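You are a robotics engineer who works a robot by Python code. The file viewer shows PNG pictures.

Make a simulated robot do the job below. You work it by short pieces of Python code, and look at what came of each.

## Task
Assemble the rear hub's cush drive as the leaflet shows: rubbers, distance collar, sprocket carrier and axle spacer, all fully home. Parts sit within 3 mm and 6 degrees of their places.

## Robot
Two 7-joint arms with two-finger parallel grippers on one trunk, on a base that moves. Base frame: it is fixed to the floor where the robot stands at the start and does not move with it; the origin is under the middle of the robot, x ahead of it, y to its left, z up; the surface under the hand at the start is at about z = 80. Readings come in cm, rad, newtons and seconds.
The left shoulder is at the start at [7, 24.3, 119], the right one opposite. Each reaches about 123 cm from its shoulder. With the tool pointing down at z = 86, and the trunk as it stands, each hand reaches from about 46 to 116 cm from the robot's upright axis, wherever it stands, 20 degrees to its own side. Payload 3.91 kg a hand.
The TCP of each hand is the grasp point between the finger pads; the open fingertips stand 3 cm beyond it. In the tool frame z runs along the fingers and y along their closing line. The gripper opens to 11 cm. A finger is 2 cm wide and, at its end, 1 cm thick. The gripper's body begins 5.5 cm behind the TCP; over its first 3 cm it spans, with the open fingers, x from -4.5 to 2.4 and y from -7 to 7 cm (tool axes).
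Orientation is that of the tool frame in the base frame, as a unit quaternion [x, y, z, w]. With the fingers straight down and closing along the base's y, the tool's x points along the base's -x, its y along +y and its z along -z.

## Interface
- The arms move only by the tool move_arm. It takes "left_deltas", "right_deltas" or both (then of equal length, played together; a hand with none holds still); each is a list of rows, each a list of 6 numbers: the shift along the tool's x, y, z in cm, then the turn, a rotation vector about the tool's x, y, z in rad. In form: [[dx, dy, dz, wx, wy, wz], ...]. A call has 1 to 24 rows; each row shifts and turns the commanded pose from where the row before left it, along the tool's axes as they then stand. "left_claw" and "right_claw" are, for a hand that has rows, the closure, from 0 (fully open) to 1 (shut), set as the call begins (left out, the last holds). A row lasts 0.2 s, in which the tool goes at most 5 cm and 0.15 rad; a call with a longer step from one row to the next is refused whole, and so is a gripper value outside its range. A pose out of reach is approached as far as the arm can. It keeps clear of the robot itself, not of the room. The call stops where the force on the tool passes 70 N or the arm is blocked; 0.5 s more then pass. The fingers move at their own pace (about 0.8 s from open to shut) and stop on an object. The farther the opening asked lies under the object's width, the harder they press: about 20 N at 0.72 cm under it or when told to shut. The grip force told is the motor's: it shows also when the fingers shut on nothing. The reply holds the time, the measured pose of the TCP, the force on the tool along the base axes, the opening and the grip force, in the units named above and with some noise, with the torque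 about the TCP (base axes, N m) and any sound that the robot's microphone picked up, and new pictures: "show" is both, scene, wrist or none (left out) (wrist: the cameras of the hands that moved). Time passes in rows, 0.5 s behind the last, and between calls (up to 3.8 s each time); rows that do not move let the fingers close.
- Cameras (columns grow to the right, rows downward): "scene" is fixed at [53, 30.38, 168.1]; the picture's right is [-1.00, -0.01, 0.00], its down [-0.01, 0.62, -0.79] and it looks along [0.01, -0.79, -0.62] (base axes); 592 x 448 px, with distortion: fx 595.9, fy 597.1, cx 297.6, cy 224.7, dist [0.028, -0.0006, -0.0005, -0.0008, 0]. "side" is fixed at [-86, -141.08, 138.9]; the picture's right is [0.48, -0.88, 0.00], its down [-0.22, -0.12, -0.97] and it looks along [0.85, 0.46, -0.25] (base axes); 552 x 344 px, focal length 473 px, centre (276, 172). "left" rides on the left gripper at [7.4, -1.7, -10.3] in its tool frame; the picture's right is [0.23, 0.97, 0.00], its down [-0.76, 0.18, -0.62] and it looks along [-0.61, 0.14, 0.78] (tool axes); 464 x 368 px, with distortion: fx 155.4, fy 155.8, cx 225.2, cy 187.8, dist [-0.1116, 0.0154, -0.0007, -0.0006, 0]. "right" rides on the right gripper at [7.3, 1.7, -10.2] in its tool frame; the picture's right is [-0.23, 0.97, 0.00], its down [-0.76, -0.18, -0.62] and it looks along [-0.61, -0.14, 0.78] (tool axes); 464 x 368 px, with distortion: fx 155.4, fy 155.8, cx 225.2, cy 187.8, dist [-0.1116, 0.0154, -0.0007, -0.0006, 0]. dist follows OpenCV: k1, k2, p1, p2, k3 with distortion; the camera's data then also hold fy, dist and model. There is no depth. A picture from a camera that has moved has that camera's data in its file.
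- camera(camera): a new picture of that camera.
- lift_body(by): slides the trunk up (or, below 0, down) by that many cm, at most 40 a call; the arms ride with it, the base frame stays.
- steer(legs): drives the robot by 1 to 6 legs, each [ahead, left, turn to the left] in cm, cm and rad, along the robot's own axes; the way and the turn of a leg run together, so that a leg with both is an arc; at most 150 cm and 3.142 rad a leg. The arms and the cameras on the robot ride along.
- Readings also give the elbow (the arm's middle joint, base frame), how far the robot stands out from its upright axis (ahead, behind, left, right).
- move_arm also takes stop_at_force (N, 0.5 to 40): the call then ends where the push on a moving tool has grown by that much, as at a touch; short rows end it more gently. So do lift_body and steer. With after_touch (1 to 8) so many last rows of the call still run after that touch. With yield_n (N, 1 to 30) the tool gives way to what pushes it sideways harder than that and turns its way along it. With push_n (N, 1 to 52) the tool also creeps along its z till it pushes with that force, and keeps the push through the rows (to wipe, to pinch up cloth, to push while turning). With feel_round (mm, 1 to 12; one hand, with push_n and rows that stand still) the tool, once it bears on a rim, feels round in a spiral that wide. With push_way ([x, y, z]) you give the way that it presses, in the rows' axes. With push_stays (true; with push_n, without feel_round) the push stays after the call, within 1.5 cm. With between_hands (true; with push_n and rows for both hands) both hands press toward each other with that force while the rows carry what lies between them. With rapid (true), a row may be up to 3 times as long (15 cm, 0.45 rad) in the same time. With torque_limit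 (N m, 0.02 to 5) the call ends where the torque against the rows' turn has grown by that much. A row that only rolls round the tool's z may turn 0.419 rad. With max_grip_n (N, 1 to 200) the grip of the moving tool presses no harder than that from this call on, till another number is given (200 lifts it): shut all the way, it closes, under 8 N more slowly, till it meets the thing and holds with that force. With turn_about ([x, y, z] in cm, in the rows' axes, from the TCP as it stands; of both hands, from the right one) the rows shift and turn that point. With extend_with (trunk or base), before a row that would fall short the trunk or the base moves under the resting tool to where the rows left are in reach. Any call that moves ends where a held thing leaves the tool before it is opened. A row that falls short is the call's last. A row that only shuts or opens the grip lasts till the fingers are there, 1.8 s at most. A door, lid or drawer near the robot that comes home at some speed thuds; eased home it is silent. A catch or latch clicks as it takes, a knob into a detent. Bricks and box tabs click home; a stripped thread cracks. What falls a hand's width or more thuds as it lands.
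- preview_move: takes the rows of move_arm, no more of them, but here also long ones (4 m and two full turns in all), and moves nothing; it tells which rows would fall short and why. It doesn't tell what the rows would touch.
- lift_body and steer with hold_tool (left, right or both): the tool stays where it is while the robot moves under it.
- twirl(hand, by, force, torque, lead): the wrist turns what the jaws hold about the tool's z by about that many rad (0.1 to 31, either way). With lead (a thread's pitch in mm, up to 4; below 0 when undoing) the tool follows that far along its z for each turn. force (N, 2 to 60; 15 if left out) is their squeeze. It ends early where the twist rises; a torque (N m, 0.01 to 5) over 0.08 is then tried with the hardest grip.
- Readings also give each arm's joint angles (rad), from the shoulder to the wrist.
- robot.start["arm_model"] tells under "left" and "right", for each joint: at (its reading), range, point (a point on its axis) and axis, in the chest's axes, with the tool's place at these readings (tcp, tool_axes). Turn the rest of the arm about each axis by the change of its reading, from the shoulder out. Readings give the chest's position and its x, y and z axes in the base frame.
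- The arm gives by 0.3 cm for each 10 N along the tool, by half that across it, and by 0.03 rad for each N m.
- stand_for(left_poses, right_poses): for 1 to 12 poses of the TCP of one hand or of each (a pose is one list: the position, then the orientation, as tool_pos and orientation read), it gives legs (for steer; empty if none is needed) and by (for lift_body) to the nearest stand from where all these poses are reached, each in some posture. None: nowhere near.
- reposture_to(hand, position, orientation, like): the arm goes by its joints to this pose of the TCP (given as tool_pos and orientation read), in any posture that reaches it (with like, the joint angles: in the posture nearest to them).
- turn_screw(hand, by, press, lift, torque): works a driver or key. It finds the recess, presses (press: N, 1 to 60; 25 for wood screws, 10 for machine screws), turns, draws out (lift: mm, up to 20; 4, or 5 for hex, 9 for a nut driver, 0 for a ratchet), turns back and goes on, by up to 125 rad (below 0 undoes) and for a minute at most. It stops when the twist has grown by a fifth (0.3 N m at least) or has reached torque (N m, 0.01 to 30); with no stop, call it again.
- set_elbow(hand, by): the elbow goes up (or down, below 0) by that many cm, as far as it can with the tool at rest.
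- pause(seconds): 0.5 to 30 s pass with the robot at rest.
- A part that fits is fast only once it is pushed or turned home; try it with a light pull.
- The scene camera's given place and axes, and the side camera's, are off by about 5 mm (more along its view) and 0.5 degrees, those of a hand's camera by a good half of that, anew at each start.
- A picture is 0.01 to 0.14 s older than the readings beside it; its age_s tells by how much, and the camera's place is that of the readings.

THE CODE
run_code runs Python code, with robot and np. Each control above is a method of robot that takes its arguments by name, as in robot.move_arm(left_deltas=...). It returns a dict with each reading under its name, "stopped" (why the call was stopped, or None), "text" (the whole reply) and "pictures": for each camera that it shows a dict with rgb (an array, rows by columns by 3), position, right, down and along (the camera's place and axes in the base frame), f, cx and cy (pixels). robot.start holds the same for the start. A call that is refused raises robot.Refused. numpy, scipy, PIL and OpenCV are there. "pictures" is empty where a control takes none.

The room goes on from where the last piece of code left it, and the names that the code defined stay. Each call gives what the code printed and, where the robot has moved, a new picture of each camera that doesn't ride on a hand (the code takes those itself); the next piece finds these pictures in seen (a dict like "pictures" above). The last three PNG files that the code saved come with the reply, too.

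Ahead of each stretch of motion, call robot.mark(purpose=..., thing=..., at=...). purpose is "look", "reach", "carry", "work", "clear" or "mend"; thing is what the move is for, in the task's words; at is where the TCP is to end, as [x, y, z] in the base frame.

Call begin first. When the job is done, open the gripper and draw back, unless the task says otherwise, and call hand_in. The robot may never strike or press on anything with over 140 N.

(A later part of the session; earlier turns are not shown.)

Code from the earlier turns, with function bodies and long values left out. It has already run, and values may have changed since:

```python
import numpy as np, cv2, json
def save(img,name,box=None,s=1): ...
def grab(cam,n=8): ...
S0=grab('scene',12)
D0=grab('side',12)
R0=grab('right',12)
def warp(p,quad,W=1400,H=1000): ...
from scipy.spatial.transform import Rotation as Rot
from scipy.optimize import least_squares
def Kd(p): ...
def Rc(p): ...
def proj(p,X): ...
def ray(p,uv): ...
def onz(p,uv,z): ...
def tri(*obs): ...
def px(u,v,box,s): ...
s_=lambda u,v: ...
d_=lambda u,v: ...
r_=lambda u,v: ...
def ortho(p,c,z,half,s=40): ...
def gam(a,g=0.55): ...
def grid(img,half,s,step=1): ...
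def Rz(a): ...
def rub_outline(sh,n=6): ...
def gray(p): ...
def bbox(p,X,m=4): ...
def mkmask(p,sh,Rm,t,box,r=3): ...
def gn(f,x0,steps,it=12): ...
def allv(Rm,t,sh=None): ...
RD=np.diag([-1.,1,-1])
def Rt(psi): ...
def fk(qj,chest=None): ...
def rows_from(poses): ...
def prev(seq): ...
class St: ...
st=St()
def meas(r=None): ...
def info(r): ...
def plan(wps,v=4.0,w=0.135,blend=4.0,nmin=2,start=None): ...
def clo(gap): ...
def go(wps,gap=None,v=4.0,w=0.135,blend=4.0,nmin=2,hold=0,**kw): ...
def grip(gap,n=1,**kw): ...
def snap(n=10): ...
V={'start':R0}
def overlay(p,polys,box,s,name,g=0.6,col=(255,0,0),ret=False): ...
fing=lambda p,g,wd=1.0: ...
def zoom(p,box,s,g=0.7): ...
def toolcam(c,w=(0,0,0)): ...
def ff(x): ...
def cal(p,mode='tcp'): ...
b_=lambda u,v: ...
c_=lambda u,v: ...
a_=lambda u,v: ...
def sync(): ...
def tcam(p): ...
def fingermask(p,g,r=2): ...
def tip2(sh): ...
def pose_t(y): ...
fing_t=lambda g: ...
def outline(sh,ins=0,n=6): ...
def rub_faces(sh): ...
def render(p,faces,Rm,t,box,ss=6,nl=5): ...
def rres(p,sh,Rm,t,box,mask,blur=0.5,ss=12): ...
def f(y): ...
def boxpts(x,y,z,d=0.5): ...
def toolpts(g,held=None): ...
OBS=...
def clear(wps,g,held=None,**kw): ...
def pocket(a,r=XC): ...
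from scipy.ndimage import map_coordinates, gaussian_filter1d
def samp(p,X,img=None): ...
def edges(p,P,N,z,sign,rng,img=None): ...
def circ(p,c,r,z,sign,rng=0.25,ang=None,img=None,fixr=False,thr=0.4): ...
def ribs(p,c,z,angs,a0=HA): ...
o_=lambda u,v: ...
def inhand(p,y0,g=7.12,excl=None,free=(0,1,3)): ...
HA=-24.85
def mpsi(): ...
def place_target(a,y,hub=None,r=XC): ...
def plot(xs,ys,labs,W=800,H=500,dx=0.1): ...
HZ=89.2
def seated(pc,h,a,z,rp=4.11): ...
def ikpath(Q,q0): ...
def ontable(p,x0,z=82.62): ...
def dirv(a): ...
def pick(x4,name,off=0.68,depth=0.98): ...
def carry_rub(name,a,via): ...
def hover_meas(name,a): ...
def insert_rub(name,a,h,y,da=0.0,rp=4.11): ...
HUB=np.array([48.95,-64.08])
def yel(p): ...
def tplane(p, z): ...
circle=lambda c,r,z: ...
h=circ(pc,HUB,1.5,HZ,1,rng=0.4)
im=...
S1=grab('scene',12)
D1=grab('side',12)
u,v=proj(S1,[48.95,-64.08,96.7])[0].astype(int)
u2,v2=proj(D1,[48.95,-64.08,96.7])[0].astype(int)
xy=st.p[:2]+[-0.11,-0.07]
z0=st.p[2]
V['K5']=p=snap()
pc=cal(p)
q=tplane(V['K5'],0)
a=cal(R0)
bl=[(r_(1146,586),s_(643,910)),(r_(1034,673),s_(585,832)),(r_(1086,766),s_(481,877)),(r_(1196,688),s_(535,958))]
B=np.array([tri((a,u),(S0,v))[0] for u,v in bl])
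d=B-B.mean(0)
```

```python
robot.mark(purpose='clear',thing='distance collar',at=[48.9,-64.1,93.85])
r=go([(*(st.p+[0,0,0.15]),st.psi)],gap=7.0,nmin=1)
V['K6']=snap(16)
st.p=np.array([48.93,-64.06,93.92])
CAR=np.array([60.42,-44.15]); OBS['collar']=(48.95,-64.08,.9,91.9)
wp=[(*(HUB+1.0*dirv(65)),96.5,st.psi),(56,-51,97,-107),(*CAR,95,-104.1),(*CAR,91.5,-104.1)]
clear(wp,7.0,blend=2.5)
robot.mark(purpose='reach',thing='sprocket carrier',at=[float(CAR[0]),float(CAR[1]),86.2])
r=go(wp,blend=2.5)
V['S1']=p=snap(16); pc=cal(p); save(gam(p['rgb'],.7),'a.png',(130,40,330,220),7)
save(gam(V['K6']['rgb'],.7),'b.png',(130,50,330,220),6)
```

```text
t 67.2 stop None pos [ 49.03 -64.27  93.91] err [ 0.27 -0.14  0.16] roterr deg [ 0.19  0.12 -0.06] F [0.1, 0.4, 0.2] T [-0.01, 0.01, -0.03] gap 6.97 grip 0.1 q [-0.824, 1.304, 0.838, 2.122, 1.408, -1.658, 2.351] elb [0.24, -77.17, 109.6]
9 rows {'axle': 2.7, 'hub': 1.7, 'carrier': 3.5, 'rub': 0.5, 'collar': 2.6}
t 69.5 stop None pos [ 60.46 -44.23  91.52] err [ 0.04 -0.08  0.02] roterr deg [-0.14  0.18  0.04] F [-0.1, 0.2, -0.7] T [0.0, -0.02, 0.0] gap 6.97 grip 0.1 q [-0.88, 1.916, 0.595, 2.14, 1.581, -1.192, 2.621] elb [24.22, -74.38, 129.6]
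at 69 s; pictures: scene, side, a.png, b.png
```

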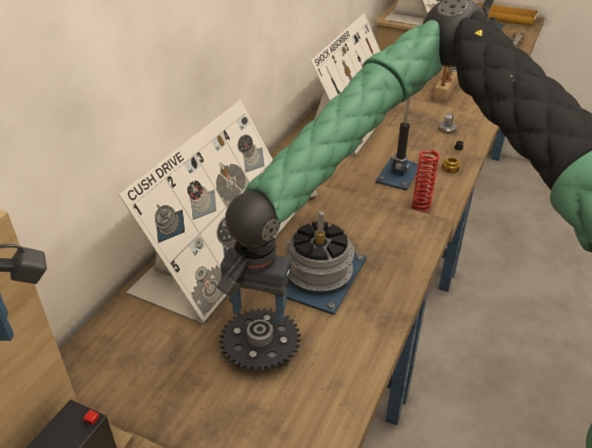

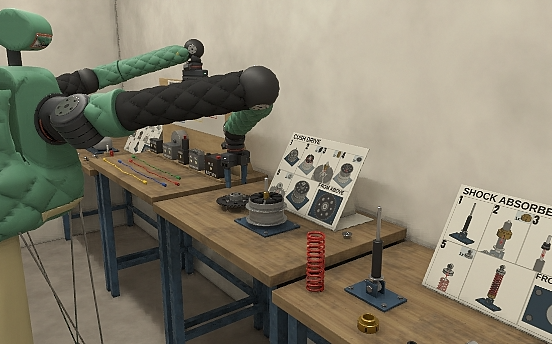

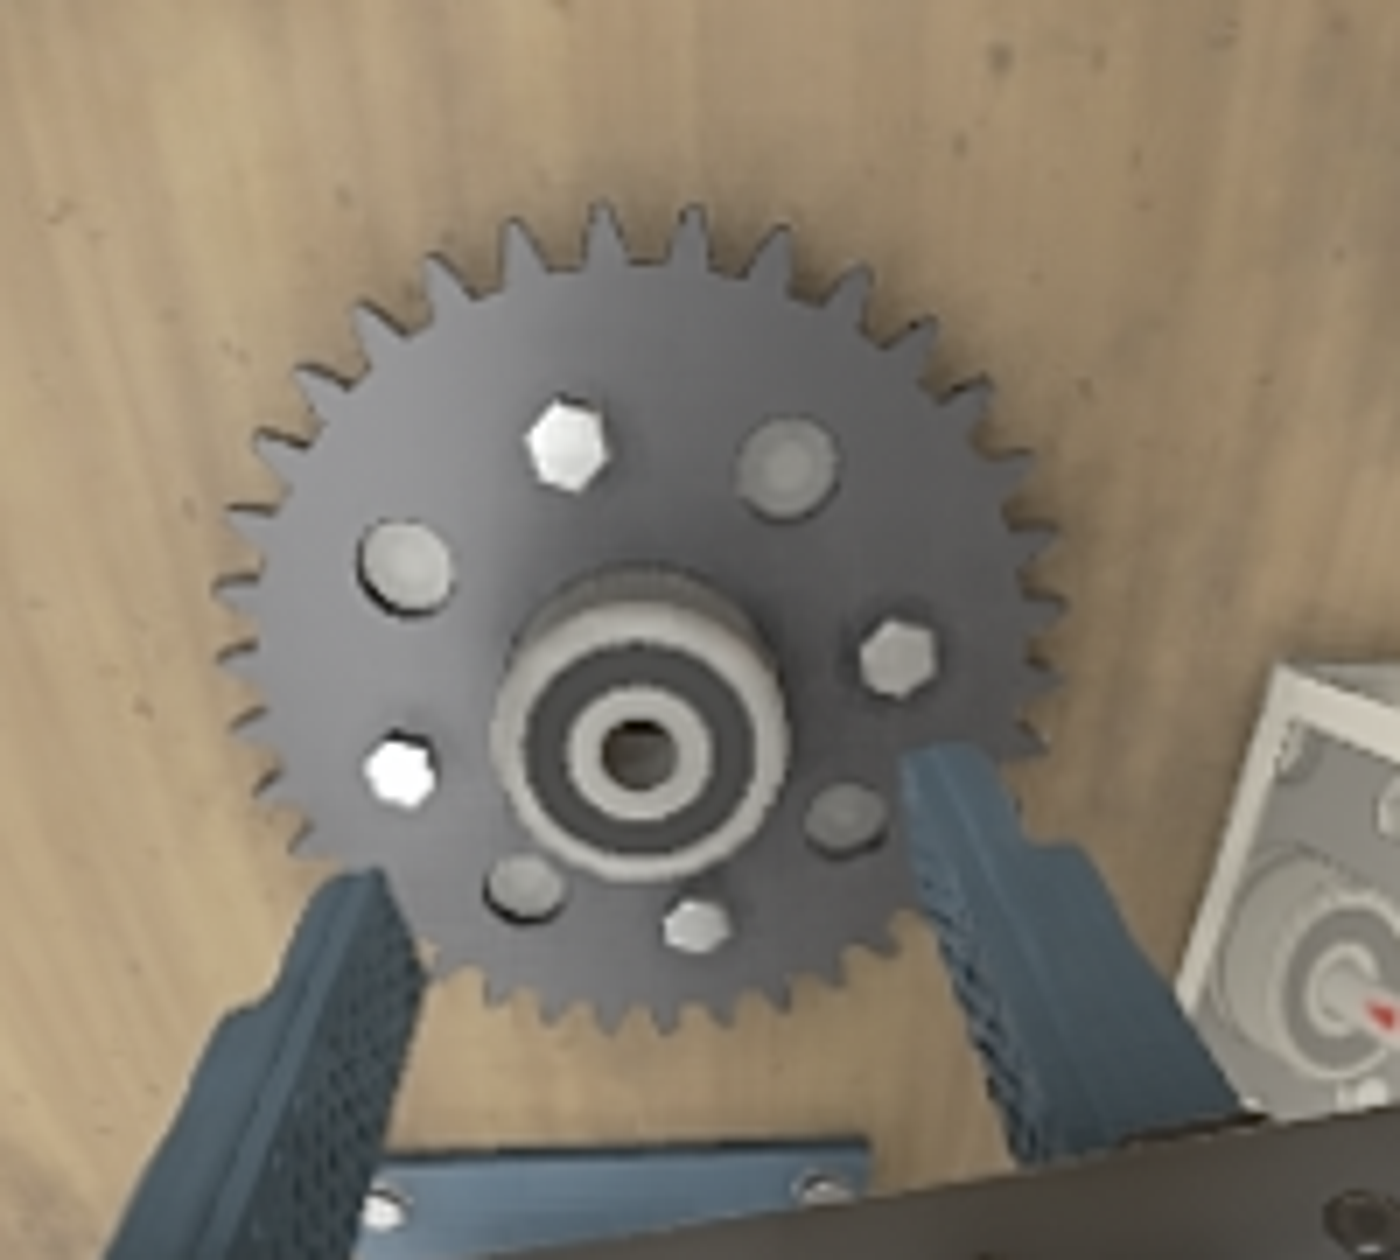

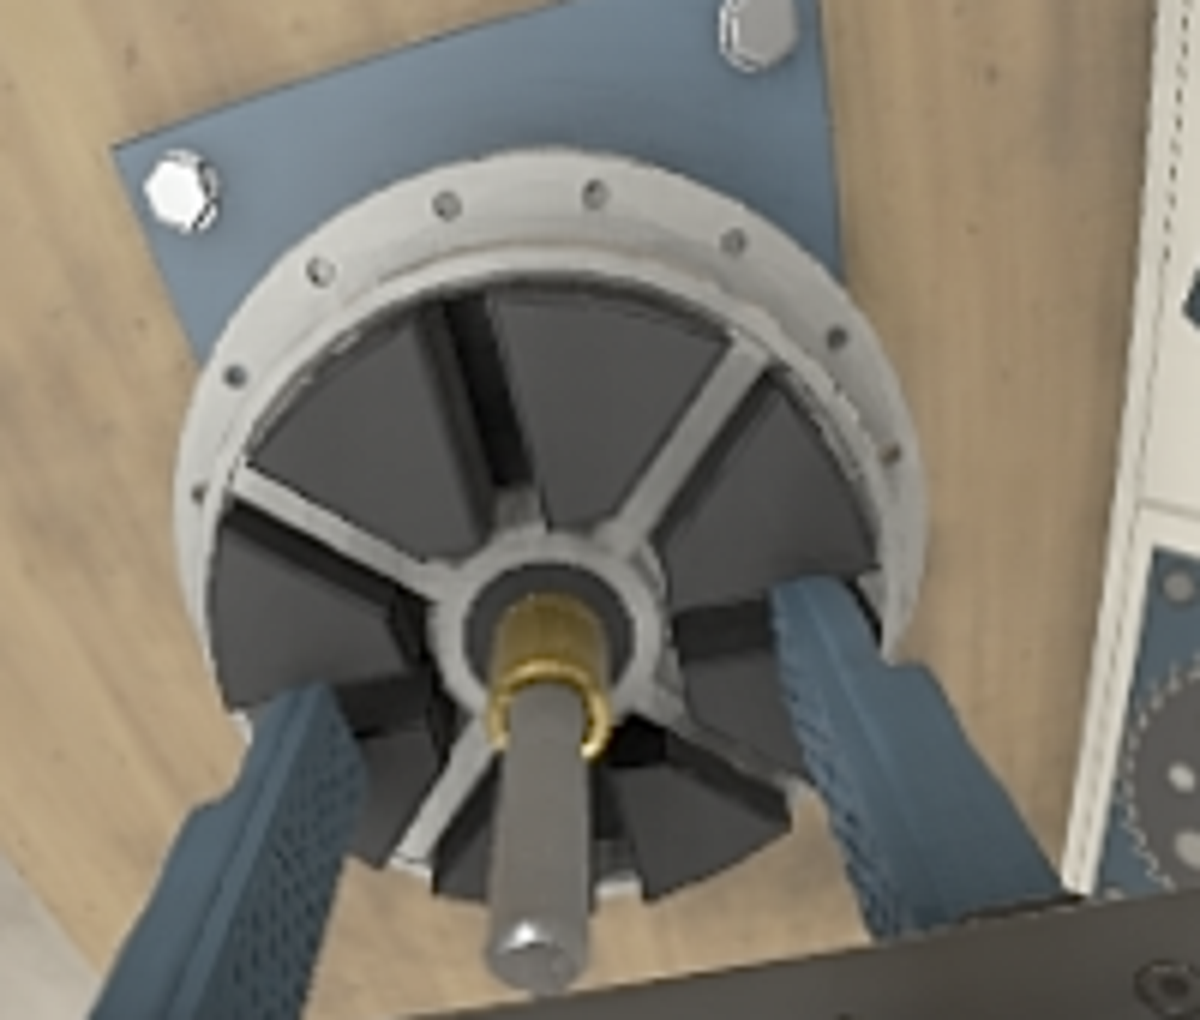

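```python
pc=cal(V['S1']); z_=lambda u,v:px(u,v,(130,40),7)
print(pc['tp'],cal(V['S1'],'cam')['tp'])
for z in (84.8,85.0,85.2):
    c0=onz(pc,z_(640,752),z)[0]; print(z,circ(pc,c0,1.9,z,1,.2),circ(pc,c0,1.17,z,-1,.2),circ(pc,c0,.65,z,1,.2),circ(pc,c0,2.4,z,-1,.25),'R0',circ(cal(R0),c0,1.9,z,1,.3)[:3])
holes=[z_(405,568),z_(788,468),z_(846,821),z_(525,889)]; bolts=[z_(568,447),z_(897,659),z_(695,927),z_(400,772)]
def quad(pc,uv,z):
    B=onz(pc,uv,z)[:,:2]; c=B.mean(0); d=B-c; a=np.degrees(np.arctan2(d[:,1],d[:,0])); return c,np.hypot(*d.T),(a+45)%90-45
for z in (82.6,82.8,83.0): print('holes',z,quad(pc,holes,z))
for z in (83.0,83.2,83.4): print('bolts',z,quad(pc,bolts,z))
print('boss foot',[onz(pc,z_(645,563),z)[0] for z in (82.6,82.8,83.0)])
save(grid(gam(ortho(pc,CAR,82.8,8.5,70),.8),8.5,70),'a.png')
```

```text
[ 60.46 -44.23  91.52] [ 60.6  -44.2   91.64]
84.8 [ 60.29 -44.09   1.91   0.01  90.  ] [ 60.29 -44.1    1.16   0.01  90.  ] [ 60.29 -44.09   0.64   0.01  90.  ] [ 60.35 -44.03   2.39   0.02  90.  ] R0 [ 60.32 -44.12   1.83]
85.0 [ 60.33 -44.02   1.89   0.01  90.  ] [ 60.33 -44.03   1.14   0.01  90.  ] [ 60.33 -44.01   0.63   0.01  90.  ] [ 60.39 -43.95   2.37   0.02  90.  ] R0 [ 60.25 -44.24   1.82]
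85.2 [ 60.38 -43.94   1.86   0.01  90.  ] [ 60.38 -43.95   1.13   0.01  90.  ] [ 60.38 -43.94   0.62   0.01  90.  ] [ 60.44 -43.87   2.34   0.02  90.  ] R0 [ 60.18 -44.36   1.82]
holes 82.6 (array([ 60.32, -44.02]), array([4.61, 4.62, 4.6 , 4.59]), array([31.66, 31.18, 31.33, 31.35]))
holes 82.8 (array([ 60.36, -43.95]), array([4.56, 4.57, 4.55, 4.54]), array([31.66, 31.18, 31.33, 31.35]))
holes 83.0 (array([ 60.4 , -43.88]), array([4.52, 4.52, 4.5 , 4.49]), array([31.66, 31.18, 31.33, 31.35]))
bolts 83.0 (array([ 60.25, -44.12]), array([4.56, 4.58, 4.57, 4.56]), array([-13.83, -13.88, -14.11, -13.98]))
bolts 83.2 (array([ 60.3 , -44.05]), array([4.51, 4.53, 4.52, 4.51]), array([-13.83, -13.88, -14.11, -13.98]))
bolts 83.4 (array([ 60.34, -43.98]), array([4.46, 4.48, 4.47, 4.46]), array([-13.83, -13.88, -14.11, -13.98]))
boss foot [array([ 61.52, -41.92,  82.6 ]), array([ 61.54, -41.87,  82.8 ]), array([ 61.57, -41.83,  83.  ])]
at 69 s; pictures: a.png
```

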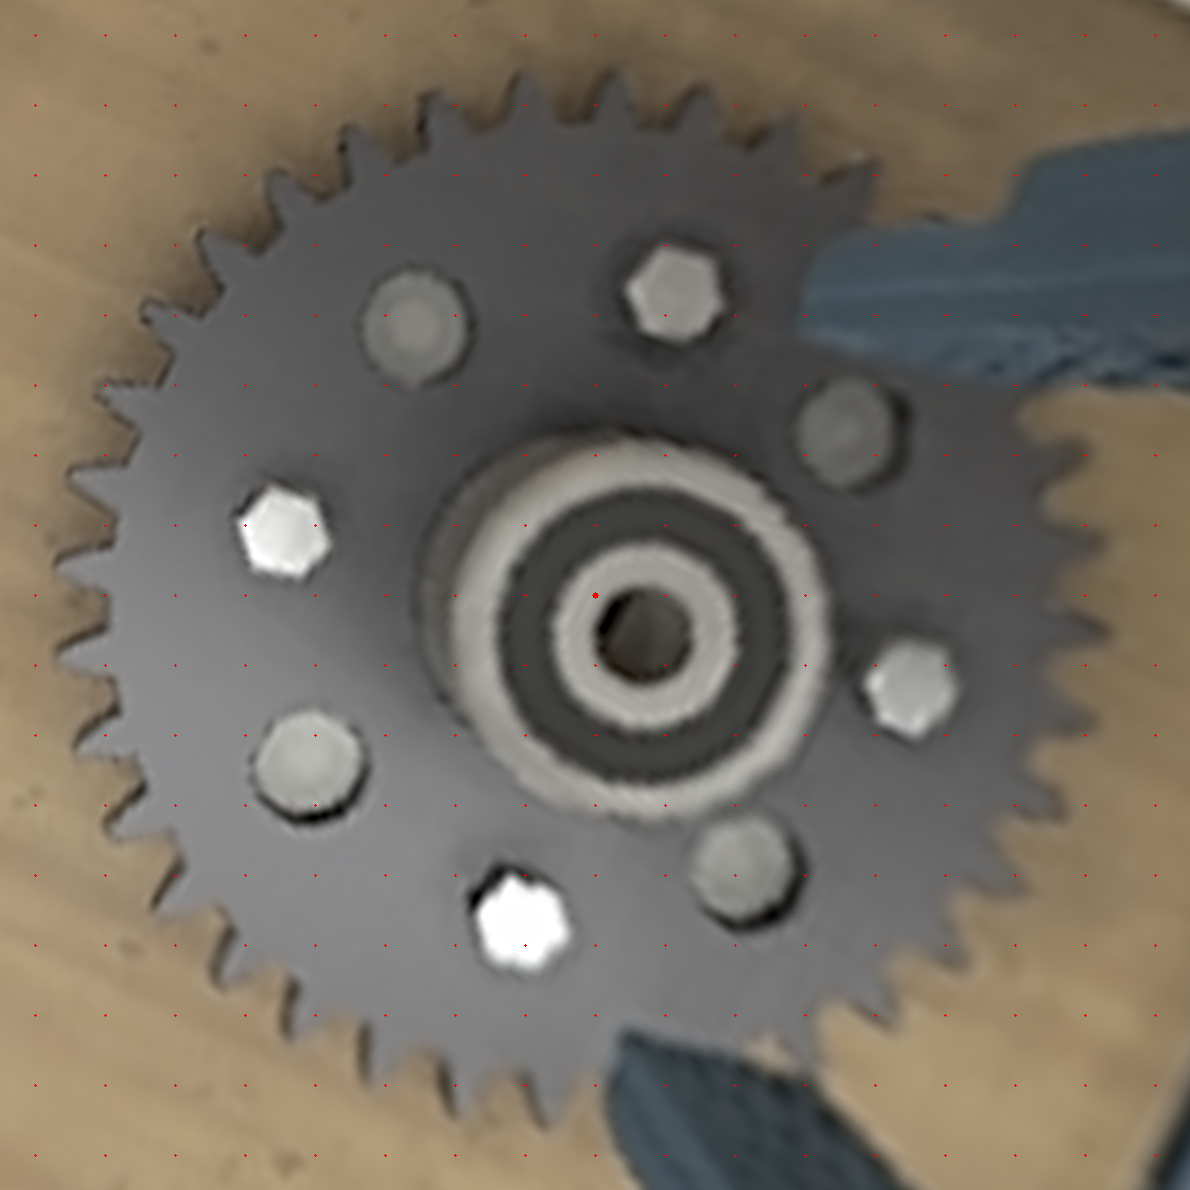

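```python
sync(); psi=-103.85+(st.psi-mpsi())
r=go([(60.33,-44.02,86.28,psi)],gap=5.8,v=2.0)
r=grip(0,n=2)
V['S2']=p=snap(16); save(gam(p['rgb'],.7),'a.png',(130,40,330,220),7)
print(meas()[0],cal(p,'cam')['tp'])
q=tplane(p,0)
for z in (-1.1,-1.3,-1.5): print(z,circ(q,(0,0),1.89,z,1,.3),circ(q,(0,0),1.14,z,-1,.3),circ(q,(0,0),.63,z,1,.25))
```

```text
t 70.9 stop None pos [ 60.39 -44.12  86.46] err [ 0.06 -0.1   0.18] roterr deg [-0.12  0.34  0.08] F [-1.4, -3.3, 11.9] T [0.03, 0.42, 0.01] gap 5.76 grip 0.0 q [-0.866, 2.019, 0.429, 2.119, 1.574, -1.016, 2.639] elb [28.11, -72.13, 132.54]
t 71.9 stop None pos [ 60.39 -44.08  86.41] err [ 0.06 -0.06  0.13] roterr deg [0.   0.   0.08] F [-2.5, -1.4, 12.1] T [-0.09, 0.17, -0.01] gap 4.78 grip 19.8 q [-0.864, 2.016, 0.429, 2.121, 1.566, -1.011, 2.642] elb [27.8, -72.4, 132.4]
[ 60.39 -44.08  86.41] [ 60.42 -43.93  86.62]
-1.1 [-0.29  0.05  1.84  0.01 90.  ] [-0.29  0.06  1.13  0.01 90.  ] [-0.3   0.05  0.63  0.01 90.  ]
-1.3 [-0.16  0.02  1.87  0.01 90.  ] [-0.17  0.02  1.15  0.01 90.  ] [-0.17  0.02  0.64  0.01 90.  ]
-1.5 [-0.04 -0.01  1.9   0.01 90.  ] [-0.04 -0.01  1.17  0.01 90.  ] [-0.05 -0.01  0.65  0.01 90.  ]
at 72 s; pictures: scene, side, a.png
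```

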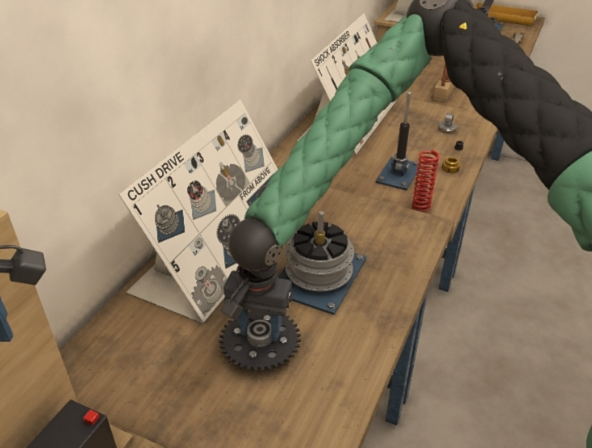

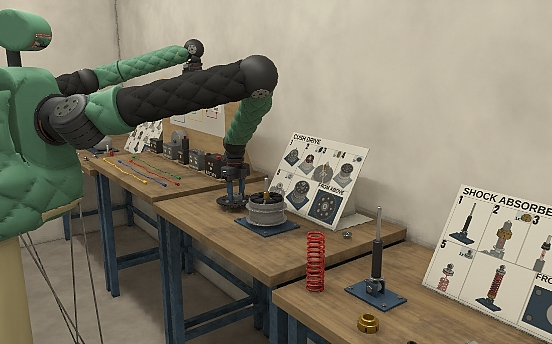

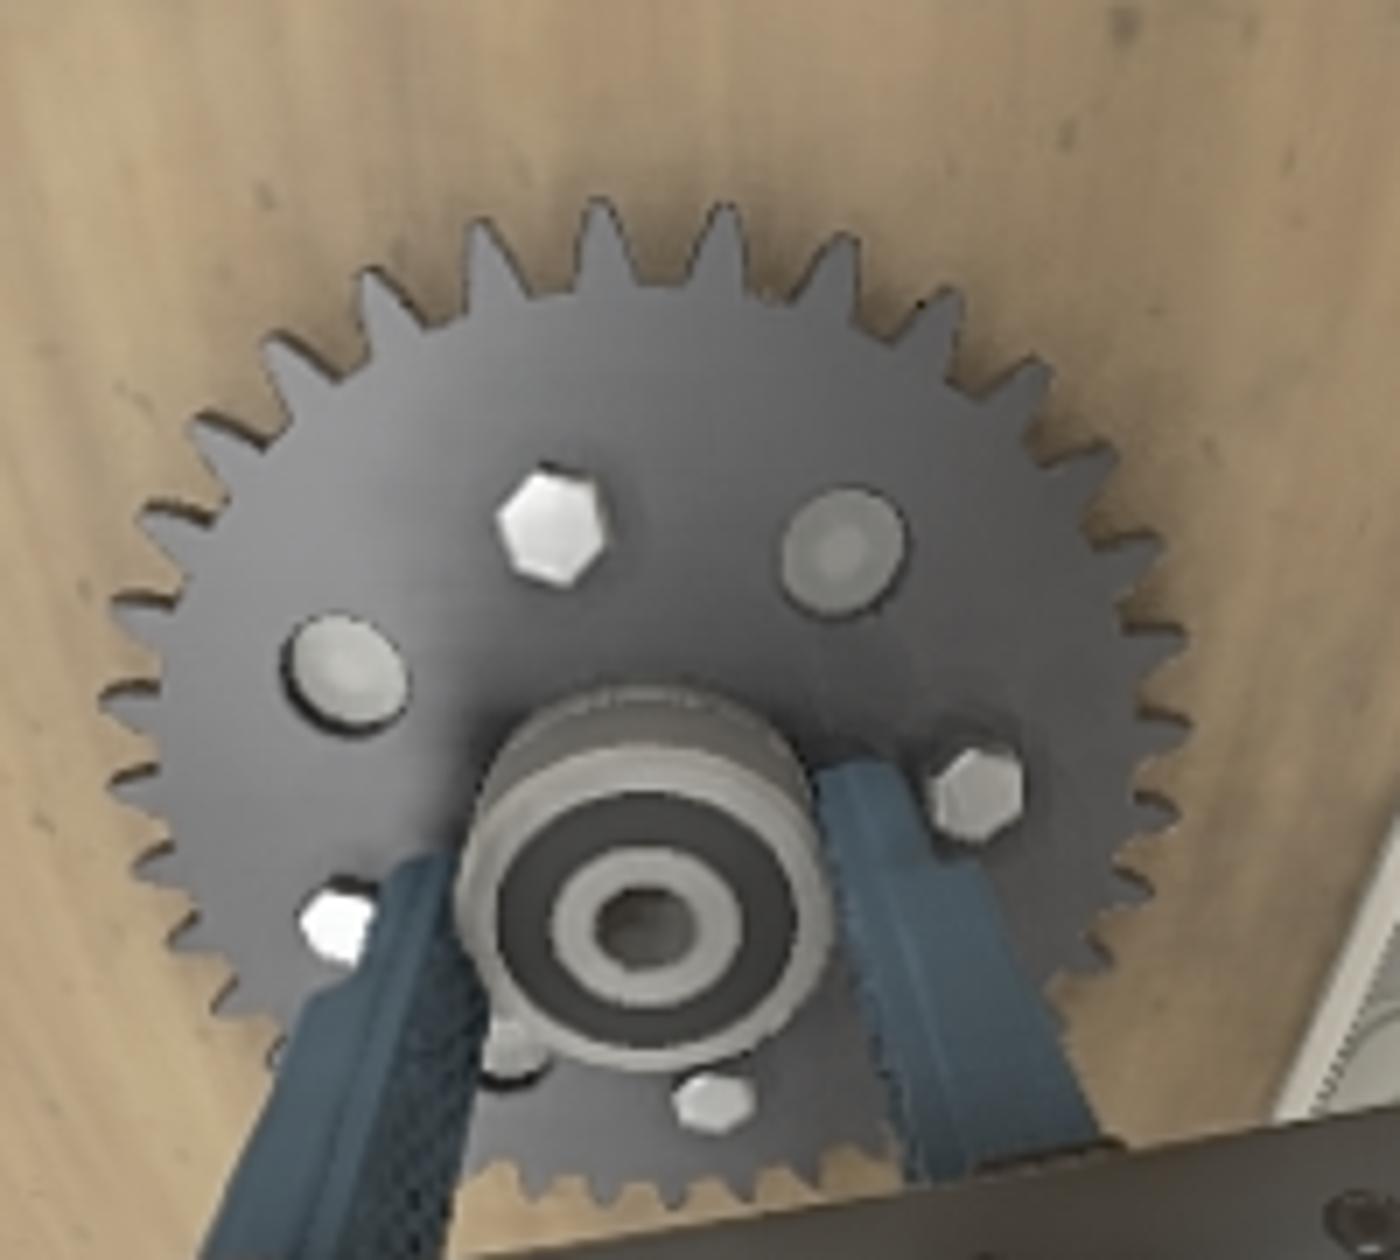

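```python
pc=cal(V['S2']); q=tplane(V['S2'],0)
B=onz(q,[z_(552,528),z_(977,794),z_(713,1102)],-3.2)[:,:2]; d=B-[-0.07,0]; print(np.hypot(*d.T),np.degrees(np.arctan2(d[:,1],d[:,0])))
st.p=np.array([60.36,-44.03,86.25])
CARP=np.vstack([[[r_*np.cos(a),r_*np.sin(a),z] for a in np.linspace(0,6.28,60)] for r_,z in ((7.6,3.7),(7.6,4.3),(5.4,6.5),(4,6.5),(2.5,6.5))])
OBS.pop('carrier')
psi=st.psi-11.0
tH=HUB-0.07*dirv(65)
wp=[(60.4,-44.0,97,st.psi-2),(57,-50,104.6,st.psi-6),(*(tH+[.8,1.4]),104.6,psi),(*tH,103.9,psi)]
clear(wp,4.8,CARP,v=3.0)
```

```text
[4.5  4.52 4.54] [-179.62   90.     -0.36]
15 rows {'axle': 1.2, 'collar': 5.7, 'leaflet': 4.7}
at 72 s; pictures: none, as the robot has not moved
```

```python
robot.mark(purpose='carry',thing='sprocket carrier',at=[float(tH[0]),float(tH[1]),95.1])
r=go(wp,v=3.0,hold=2)
V['S3']=p=snap(20); save(gam(p['rgb'],.8),'a.png',None,3)
print(meas()[0],cal(p,'cam')['tp'])
q=tplane(p,0)
for z in (-1.3,-1.5,-1.7): print(z,circ(q,(0,0),1.89,z,1,.3),circ(q,(0,0),1.14,z,-1,.3),circ(q,(0,0),.63,z,1,.25))
S2=grab('scene',12); D2=grab('side',12)
save(gam(D2['rgb'],.7),'b.png',(238,155,298,205),22)
save(gam(S2['rgb'],.7),'c.png',(270,170,372,270),11)
```

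```text
t 75.4 stop None pos [ 48.91 -64.15 103.82] err [-0.01 -0.01 -0.08] roterr deg [ 0.    0.   -0.02] F [-0.3, -0.3, -8.4] T [-0.05, 0.01, 0.01] gap 4.78 grip 19.7 q [-0.524, 1.278, 0.798, 2.133, 1.475, -1.911, 2.368] elb [2.59, -76.95, 106.83]
[ 48.91 -64.15 103.82] [ 49.09 -64.14 103.86]
-1.3 [-0.19  0.03  1.84  0.01 90.  ] [-0.19  0.03  1.13  0.01 90.  ] [-0.19  0.03  0.63  0.02 90.  ]
-1.5 [-0.07 -0.01  1.88  0.01 90.  ] [-0.07 -0.01  1.15  0.01 90.  ] [-0.07 -0.    0.64  0.02 90.  ]
-1.7 [ 0.06 -0.04  1.91  0.01 90.  ] [ 0.06 -0.04  1.17  0.01 90.  ] [ 0.05 -0.03  0.65  0.02 90.  ]
at 75 s; pictures: scene, side, a.png, b.png, c.png
```

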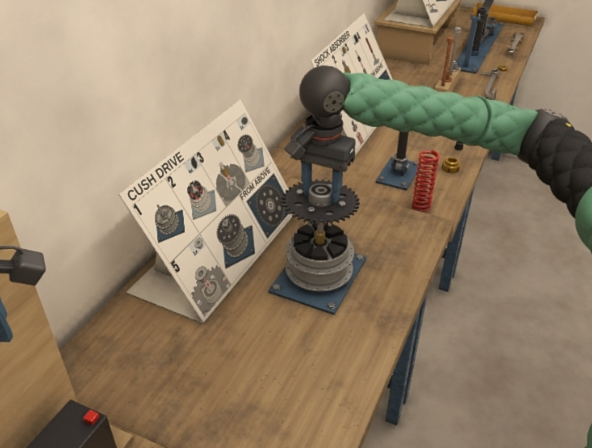

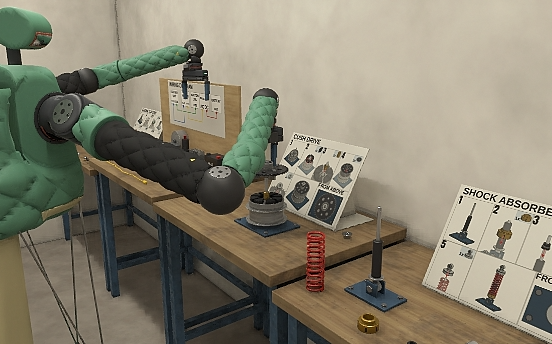

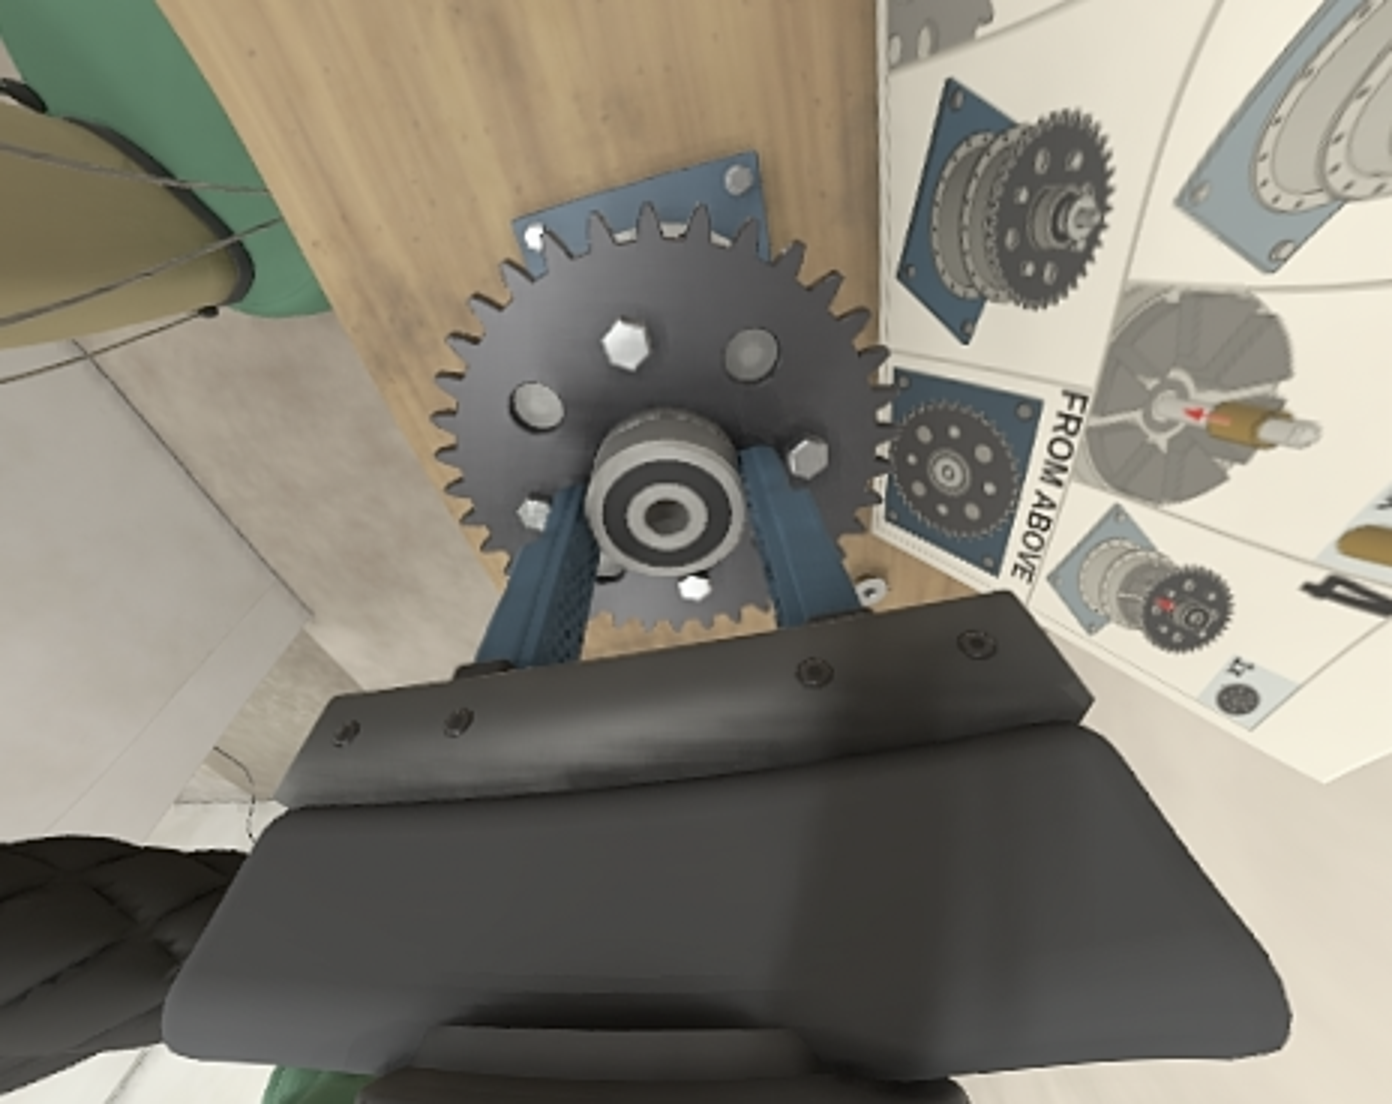

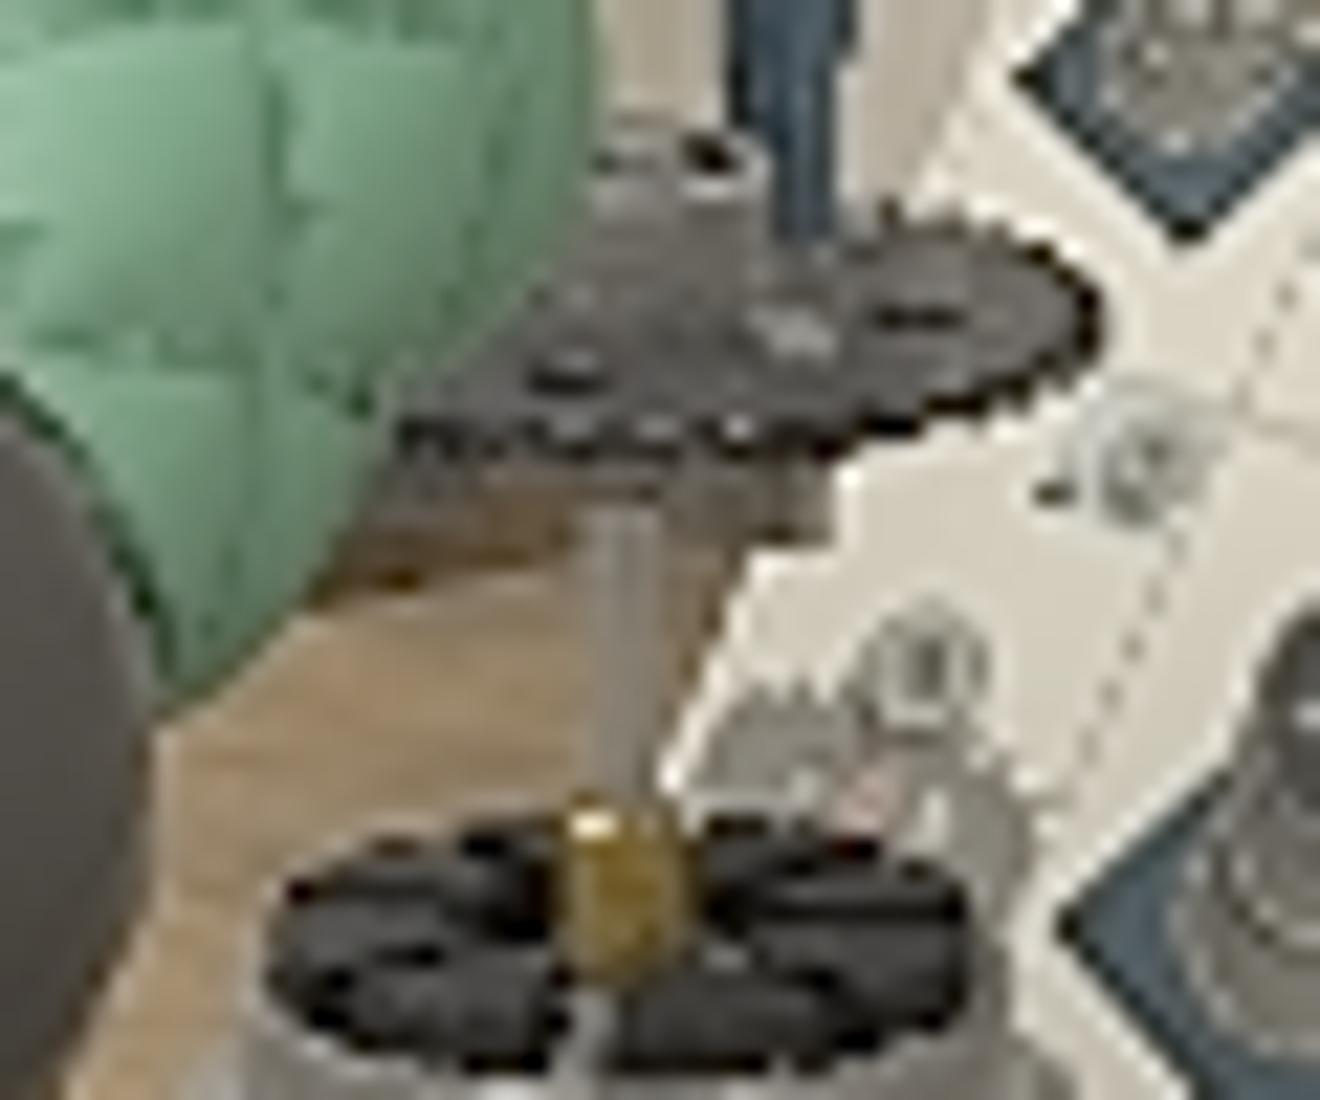

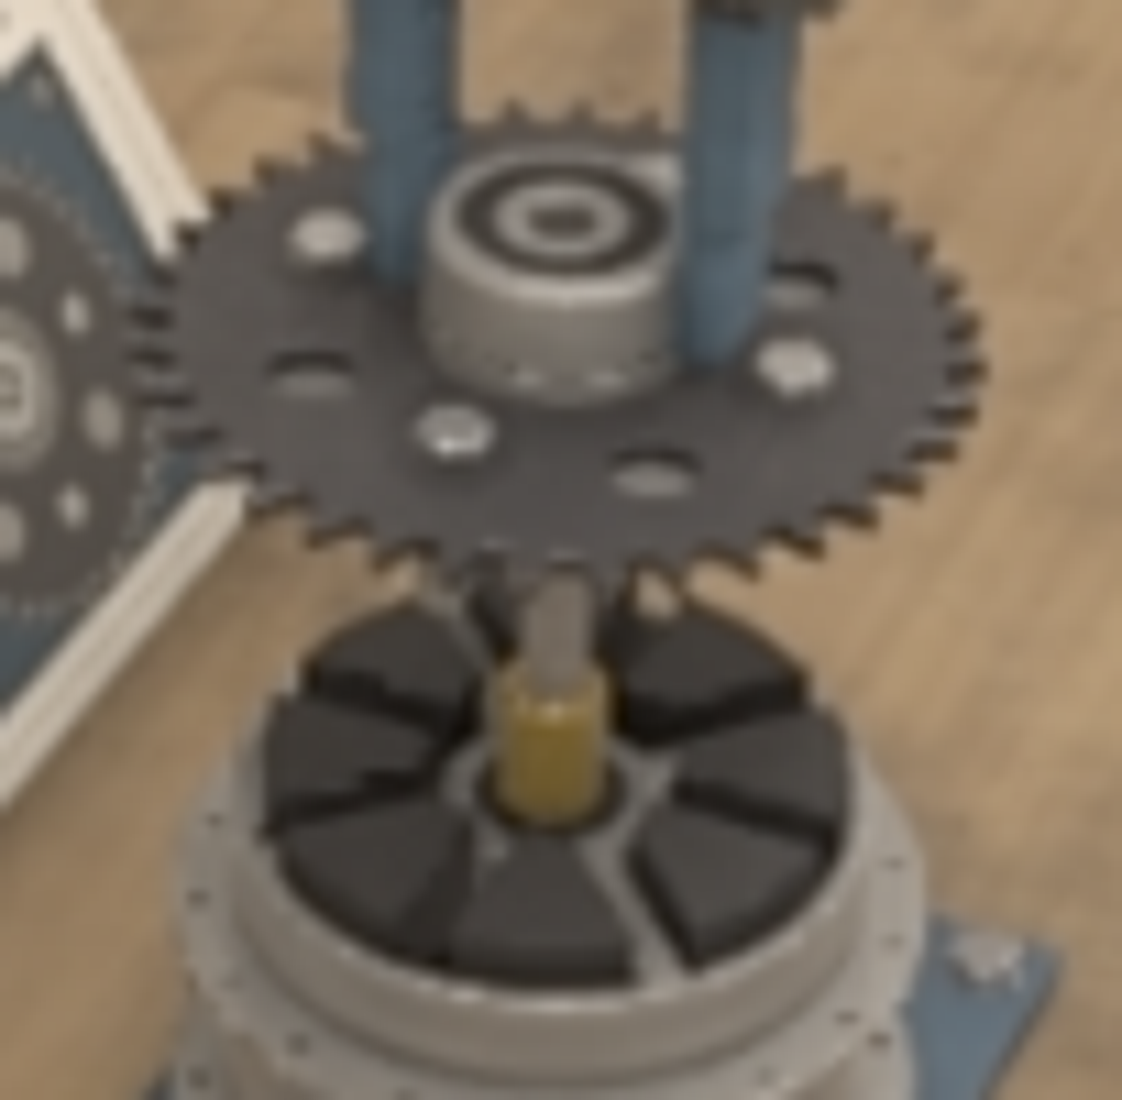

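```python
def hp(g): 
    g=np.log(g+15); return (cv2.GaussianBlur(g,(0,0),0.8)-cv2.GaussianBlur(g,(0,0),4)).astype(np.float32)
def moved(p,x):
    q=dict(p); Rm=Rot.from_rotvec(x[3:6]).as_matrix(); q['position']=p['position']+x[:3]
    for k in ('right','down','along'): q[k]=Rm@p[k]
    q['tR']=Rm@p['tR']; q['tp']=q['position']+Rm@(p['tp']-p['position']); return q
UH,VH=dirv(HA),dirv(HA+90)
def occl(p,carrier):
    m=fingermask(p,p['gap'],4).astype(np.uint8); c=tcam(p)
    cv2.fillPoly(m,[np.int32([[100,225],[345,190],[385,250],[464,368],[0,368]])],1)
    if carrier: cv2.fillConvexPoly(m,cv2.convexHull(np.int32(proj(c,circle((0,0),8.1,3.7)))),1)
    else: cv2.fillConvexPoly(m,cv2.convexHull(np.int32(proj(c,np.vstack([circle((0,0),2.4,1),circle((0,0),2.4,5)])))),1)
    pc=cal(p); cv2.fillConvexPoly(m,cv2.convexHull(np.int32(proj(pc,np.vstack([circle(HUB,7.7,z) for z in (81,88)]+[circle(HUB,6.4,90.5)])))),1)
    m[:4]=1;m[-4:]=1;m[:,:4]=1;m[:,-4:]=1; return m>0
def register(pa,pb,ca=False,cb=True,show=None):
    A,Bc=cal(pa),cal(pb); ga,gb=hp(gray(pa)),hp(gray(pb)); ma,mb=occl(pa,ca),occl(pb,cb)
    vv,uu=np.mgrid[:368,:464]; uv=np.c_[uu.ravel(),vv.ravel()][~ma.ravel()].astype(float); rays=ray(A,uv); o=A['position']
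    def loc(X): return (X[:,:2]-HUB)@UH,(X[:,:2]-HUB)@VH
    Xt=o+rays*((80.03-o[2])/np.minimum(rays[:,2],-1e-3))[:,None]; u,v=loc(Xt)
    kt=(u>-17)&(u<12.5)&(v>-24)&(v<9)&~((abs(u)<8.6)&(abs(v)<10.6))|((u>-17)&(u<12.5)&(v>10.6)&(v<12.5))
    Xp=o+rays*((80.6-o[2])/np.minimum(rays[:,2],-1e-3))[:,None]; u,v=loc(Xp); kp=(abs(u)<8.3)&(abs(v)<10.3)&(np.hypot(abs(u)-6.2,abs(v)-8.25)>1.1)&~kt
    def leaf(d,k):
        sl=np.radians(60)+d[1]; n=np.r_[-np.sin(sl)*dirv(HA+np.degrees(d[2])),np.cos(sl)]; P0=np.r_[HUB+UH*(14.2+d[0]),80.0]
        return o+rays[k]*(((P0-o)@n)/(rays[k]@n))[:,None]
    Xl=leaf([0,0,0],slice(None)); u,v=loc(Xl); kl=(Xl[:,2]>81)&(Xl[:,2]<98)&(v>-19)&(v<18)&(rays@np.r_[UH,0]>0)&~kt&~kp
    def pts(x): return np.vstack([Xt[kt],Xp[kp],leaf(x[6:],kl)])
    I=np.r_[[map_coordinates(ga,[uv[k,1],uv[k,0]],order=1) for k in (kt,kp,kl)][0],map_coordinates(ga,[uv[kp,1],uv[kp,0]],order=1),map_coordinates(ga,[uv[kl,1],uv[kl,0]],order=1)]
    w=np.r_[np.full(kt.sum(),2.),np.ones(kp.sum()),np.ones(kl.sum())]
    q=proj(Bc,pts(np.zeros(9))); ok=(q[:,0]>0)&(q[:,0]<463)&(q[:,1]>0)&(q[:,1]<367); ok[ok]=~mb[q[ok,1].astype(int),q[ok,0].astype(int)]
    sc=np.array([.1]*3+[.003]*3+[.3,.02,.01])
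    def f(y):
        x=y*sc; q=proj(moved(Bc,x),pts(x)[ok]); return np.r_[(map_coordinates(gb,[q[:,1],q[:,0]],order=1,mode='nearest')-I[ok])*w[ok],y[6:]*0.02]
    s=least_squares(f,np.zeros(9),loss='soft_l1',f_scale=0.03,diff_step=None,jac=lambda y:np.stack([(f(y+np.eye(9)[i]*.2)-f(y-np.eye(9)[i]*.2))/.4 for i in range(9)],1))
    x=s.x*sc; print('  n',ok.sum(),'shift',x[:3],'rot',np.degrees(x[3:6]),'leaf',x[6],np.degrees(x[7:]),'rms',round(float(np.sqrt(np.mean(s.fun**2))),4),round(float(np.sqrt(np.mean(f(np.zeros(9))**2))),4)); return A,moved(Bc,x)
def sealz(pc):
    zs=(88.9,89.4); hs=[circ(pc,HUB,1.5,z,1,rng=.35) for z in zs]; return hs
for k in ('K3','K4','K6'):
    A,Bm=register(V[k],V['S3'])
    hz=89.25-((V[k]['tp'][2]+cal(V[k],'cam')['tp'][2])/2-V[k]['tp'][2])
    h=circ(A,HUB,1.5,hz,1,rng=.35)
    print(k,'seal',h,'hz',round(hz,2),'axle top in tool',Bm['tR'].T@(np.array([h[0],h[1],hz+7.45])-Bm['tp']),'tool z in world',Bm['tR'][:,2]*57.3,'psi',np.degrees(np.arctan2(*(Bm['tR']@RD)[[1,0],0])))
for k in ('K3','K4'):
    A,Bm=register(V['K6'],V[k],cb=False); h=circ(A,HUB,1.5,89.3,1,rng=.35); print(k,'from K6: axle top in tool',Bm['tR'].T@(np.array([h[0],h[1],96.75])-Bm['tp']))
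```

```text
n 33433 shift [ 0.09  0.08 -0.09] rot [-0.01 -0.03 -0.2 ] leaf -0.9681717547036173 [ 0.03 -1.58] rms 0.0231 0.0379
K3 seal [ 48.86 -63.95   1.47   0.01  77.  ] hz 89.18 axle top in tool [ 0.03 -0.16  7.1 ] tool z in world [  0.03  -0.01 -57.3 ] psi -115.11191364274269
  n 34443 shift [-0.02  0.06 -0.19] rot [-0.11 -0.04 -0.07] leaf -0.7334532112894451 [ 0.03 -1.15] rms 0.0271 0.0445
K4 seal [ 48.77 -64.02   1.47   0.01  77.  ] hz 89.12 axle top in tool [ 0.03 -0.16  7.06] tool z in world [  0.04  -0.11 -57.3 ] psi -114.9829666896239
  n 39911 shift [ 0.06 -0.1   0.05] rot [ 0.01 -0.14 -0.07] leaf -0.2993545981434905 [-0.19 -0.96] rms 0.0813 0.1432
K6 seal [ 48.89 -64.16   1.5    0.01  69.  ] hz 89.33 axle top in tool [ 0.03 -0.14  7.07] tool z in world [  0.14   0.01 -57.3 ] psi -114.98114080485328
  n 46013 shift [ 0.02 -0.19  0.1 ] rot [ 0.03 -0.05  0.07] leaf -0.2697014753053589 [-0.14 -1.12] rms 0.0681 0.133
K3 from K6: axle top in tool [0.18 0.06 5.34]
  n 45953 shift [ 0.14 -0.15  0.2 ] rot [ 0.11 -0.04 -0.06] leaf -0.23805026439300164 [-0.1  -1.16] rms 0.0649 0.15
K4 from K6: axle top in tool [-0.05 -0.1   4.54]
at 75 s; pictures: none, as the robot has not moved
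```

```python
xy=st.p[:2]+[-0.15,0.03]; z0=st.p[2]; psi=st.psi+0.25
r=go([(*xy,z0-0.6,psi),(*xy,94.8,psi)],v=0.5,blend=0.2,stop_at_force=12)
if r['stopped']: st.psi=psi
V['S4']=p=snap(16); print(meas()[0],cal(p,'cam')['tp']); save(gam(p['rgb'],.8),'a.png',(110,20,350,230),6)
q=tplane(p,0); print(circ(q,(0,0),1.89,-1.5,1,.3))
D3=grab('side',12); save(gam(D3['rgb'],.7),'b.png',(238,170,298,220),22)
```

```text
t 79.8 stop None pos [ 48.83 -64.09  95.15] err [0.06 0.02 0.35] roterr deg [0.   0.   0.15] F [1.2, -1.9, 0.8] T [-0.02, 0.07, -0.03] gap 4.78 grip 20.1 q [-0.583, 1.227, 0.7, 2.129, 1.363, -1.789, 2.327] elb [0.25, -76.19, 104.43]
[ 48.83 -64.09  95.15] [ 48.95 -64.2   95.2 ]
[-0.09 -0.    1.89  0.01 81.  ]
at 80 s; pictures: scene, side, a.png, b.png
```

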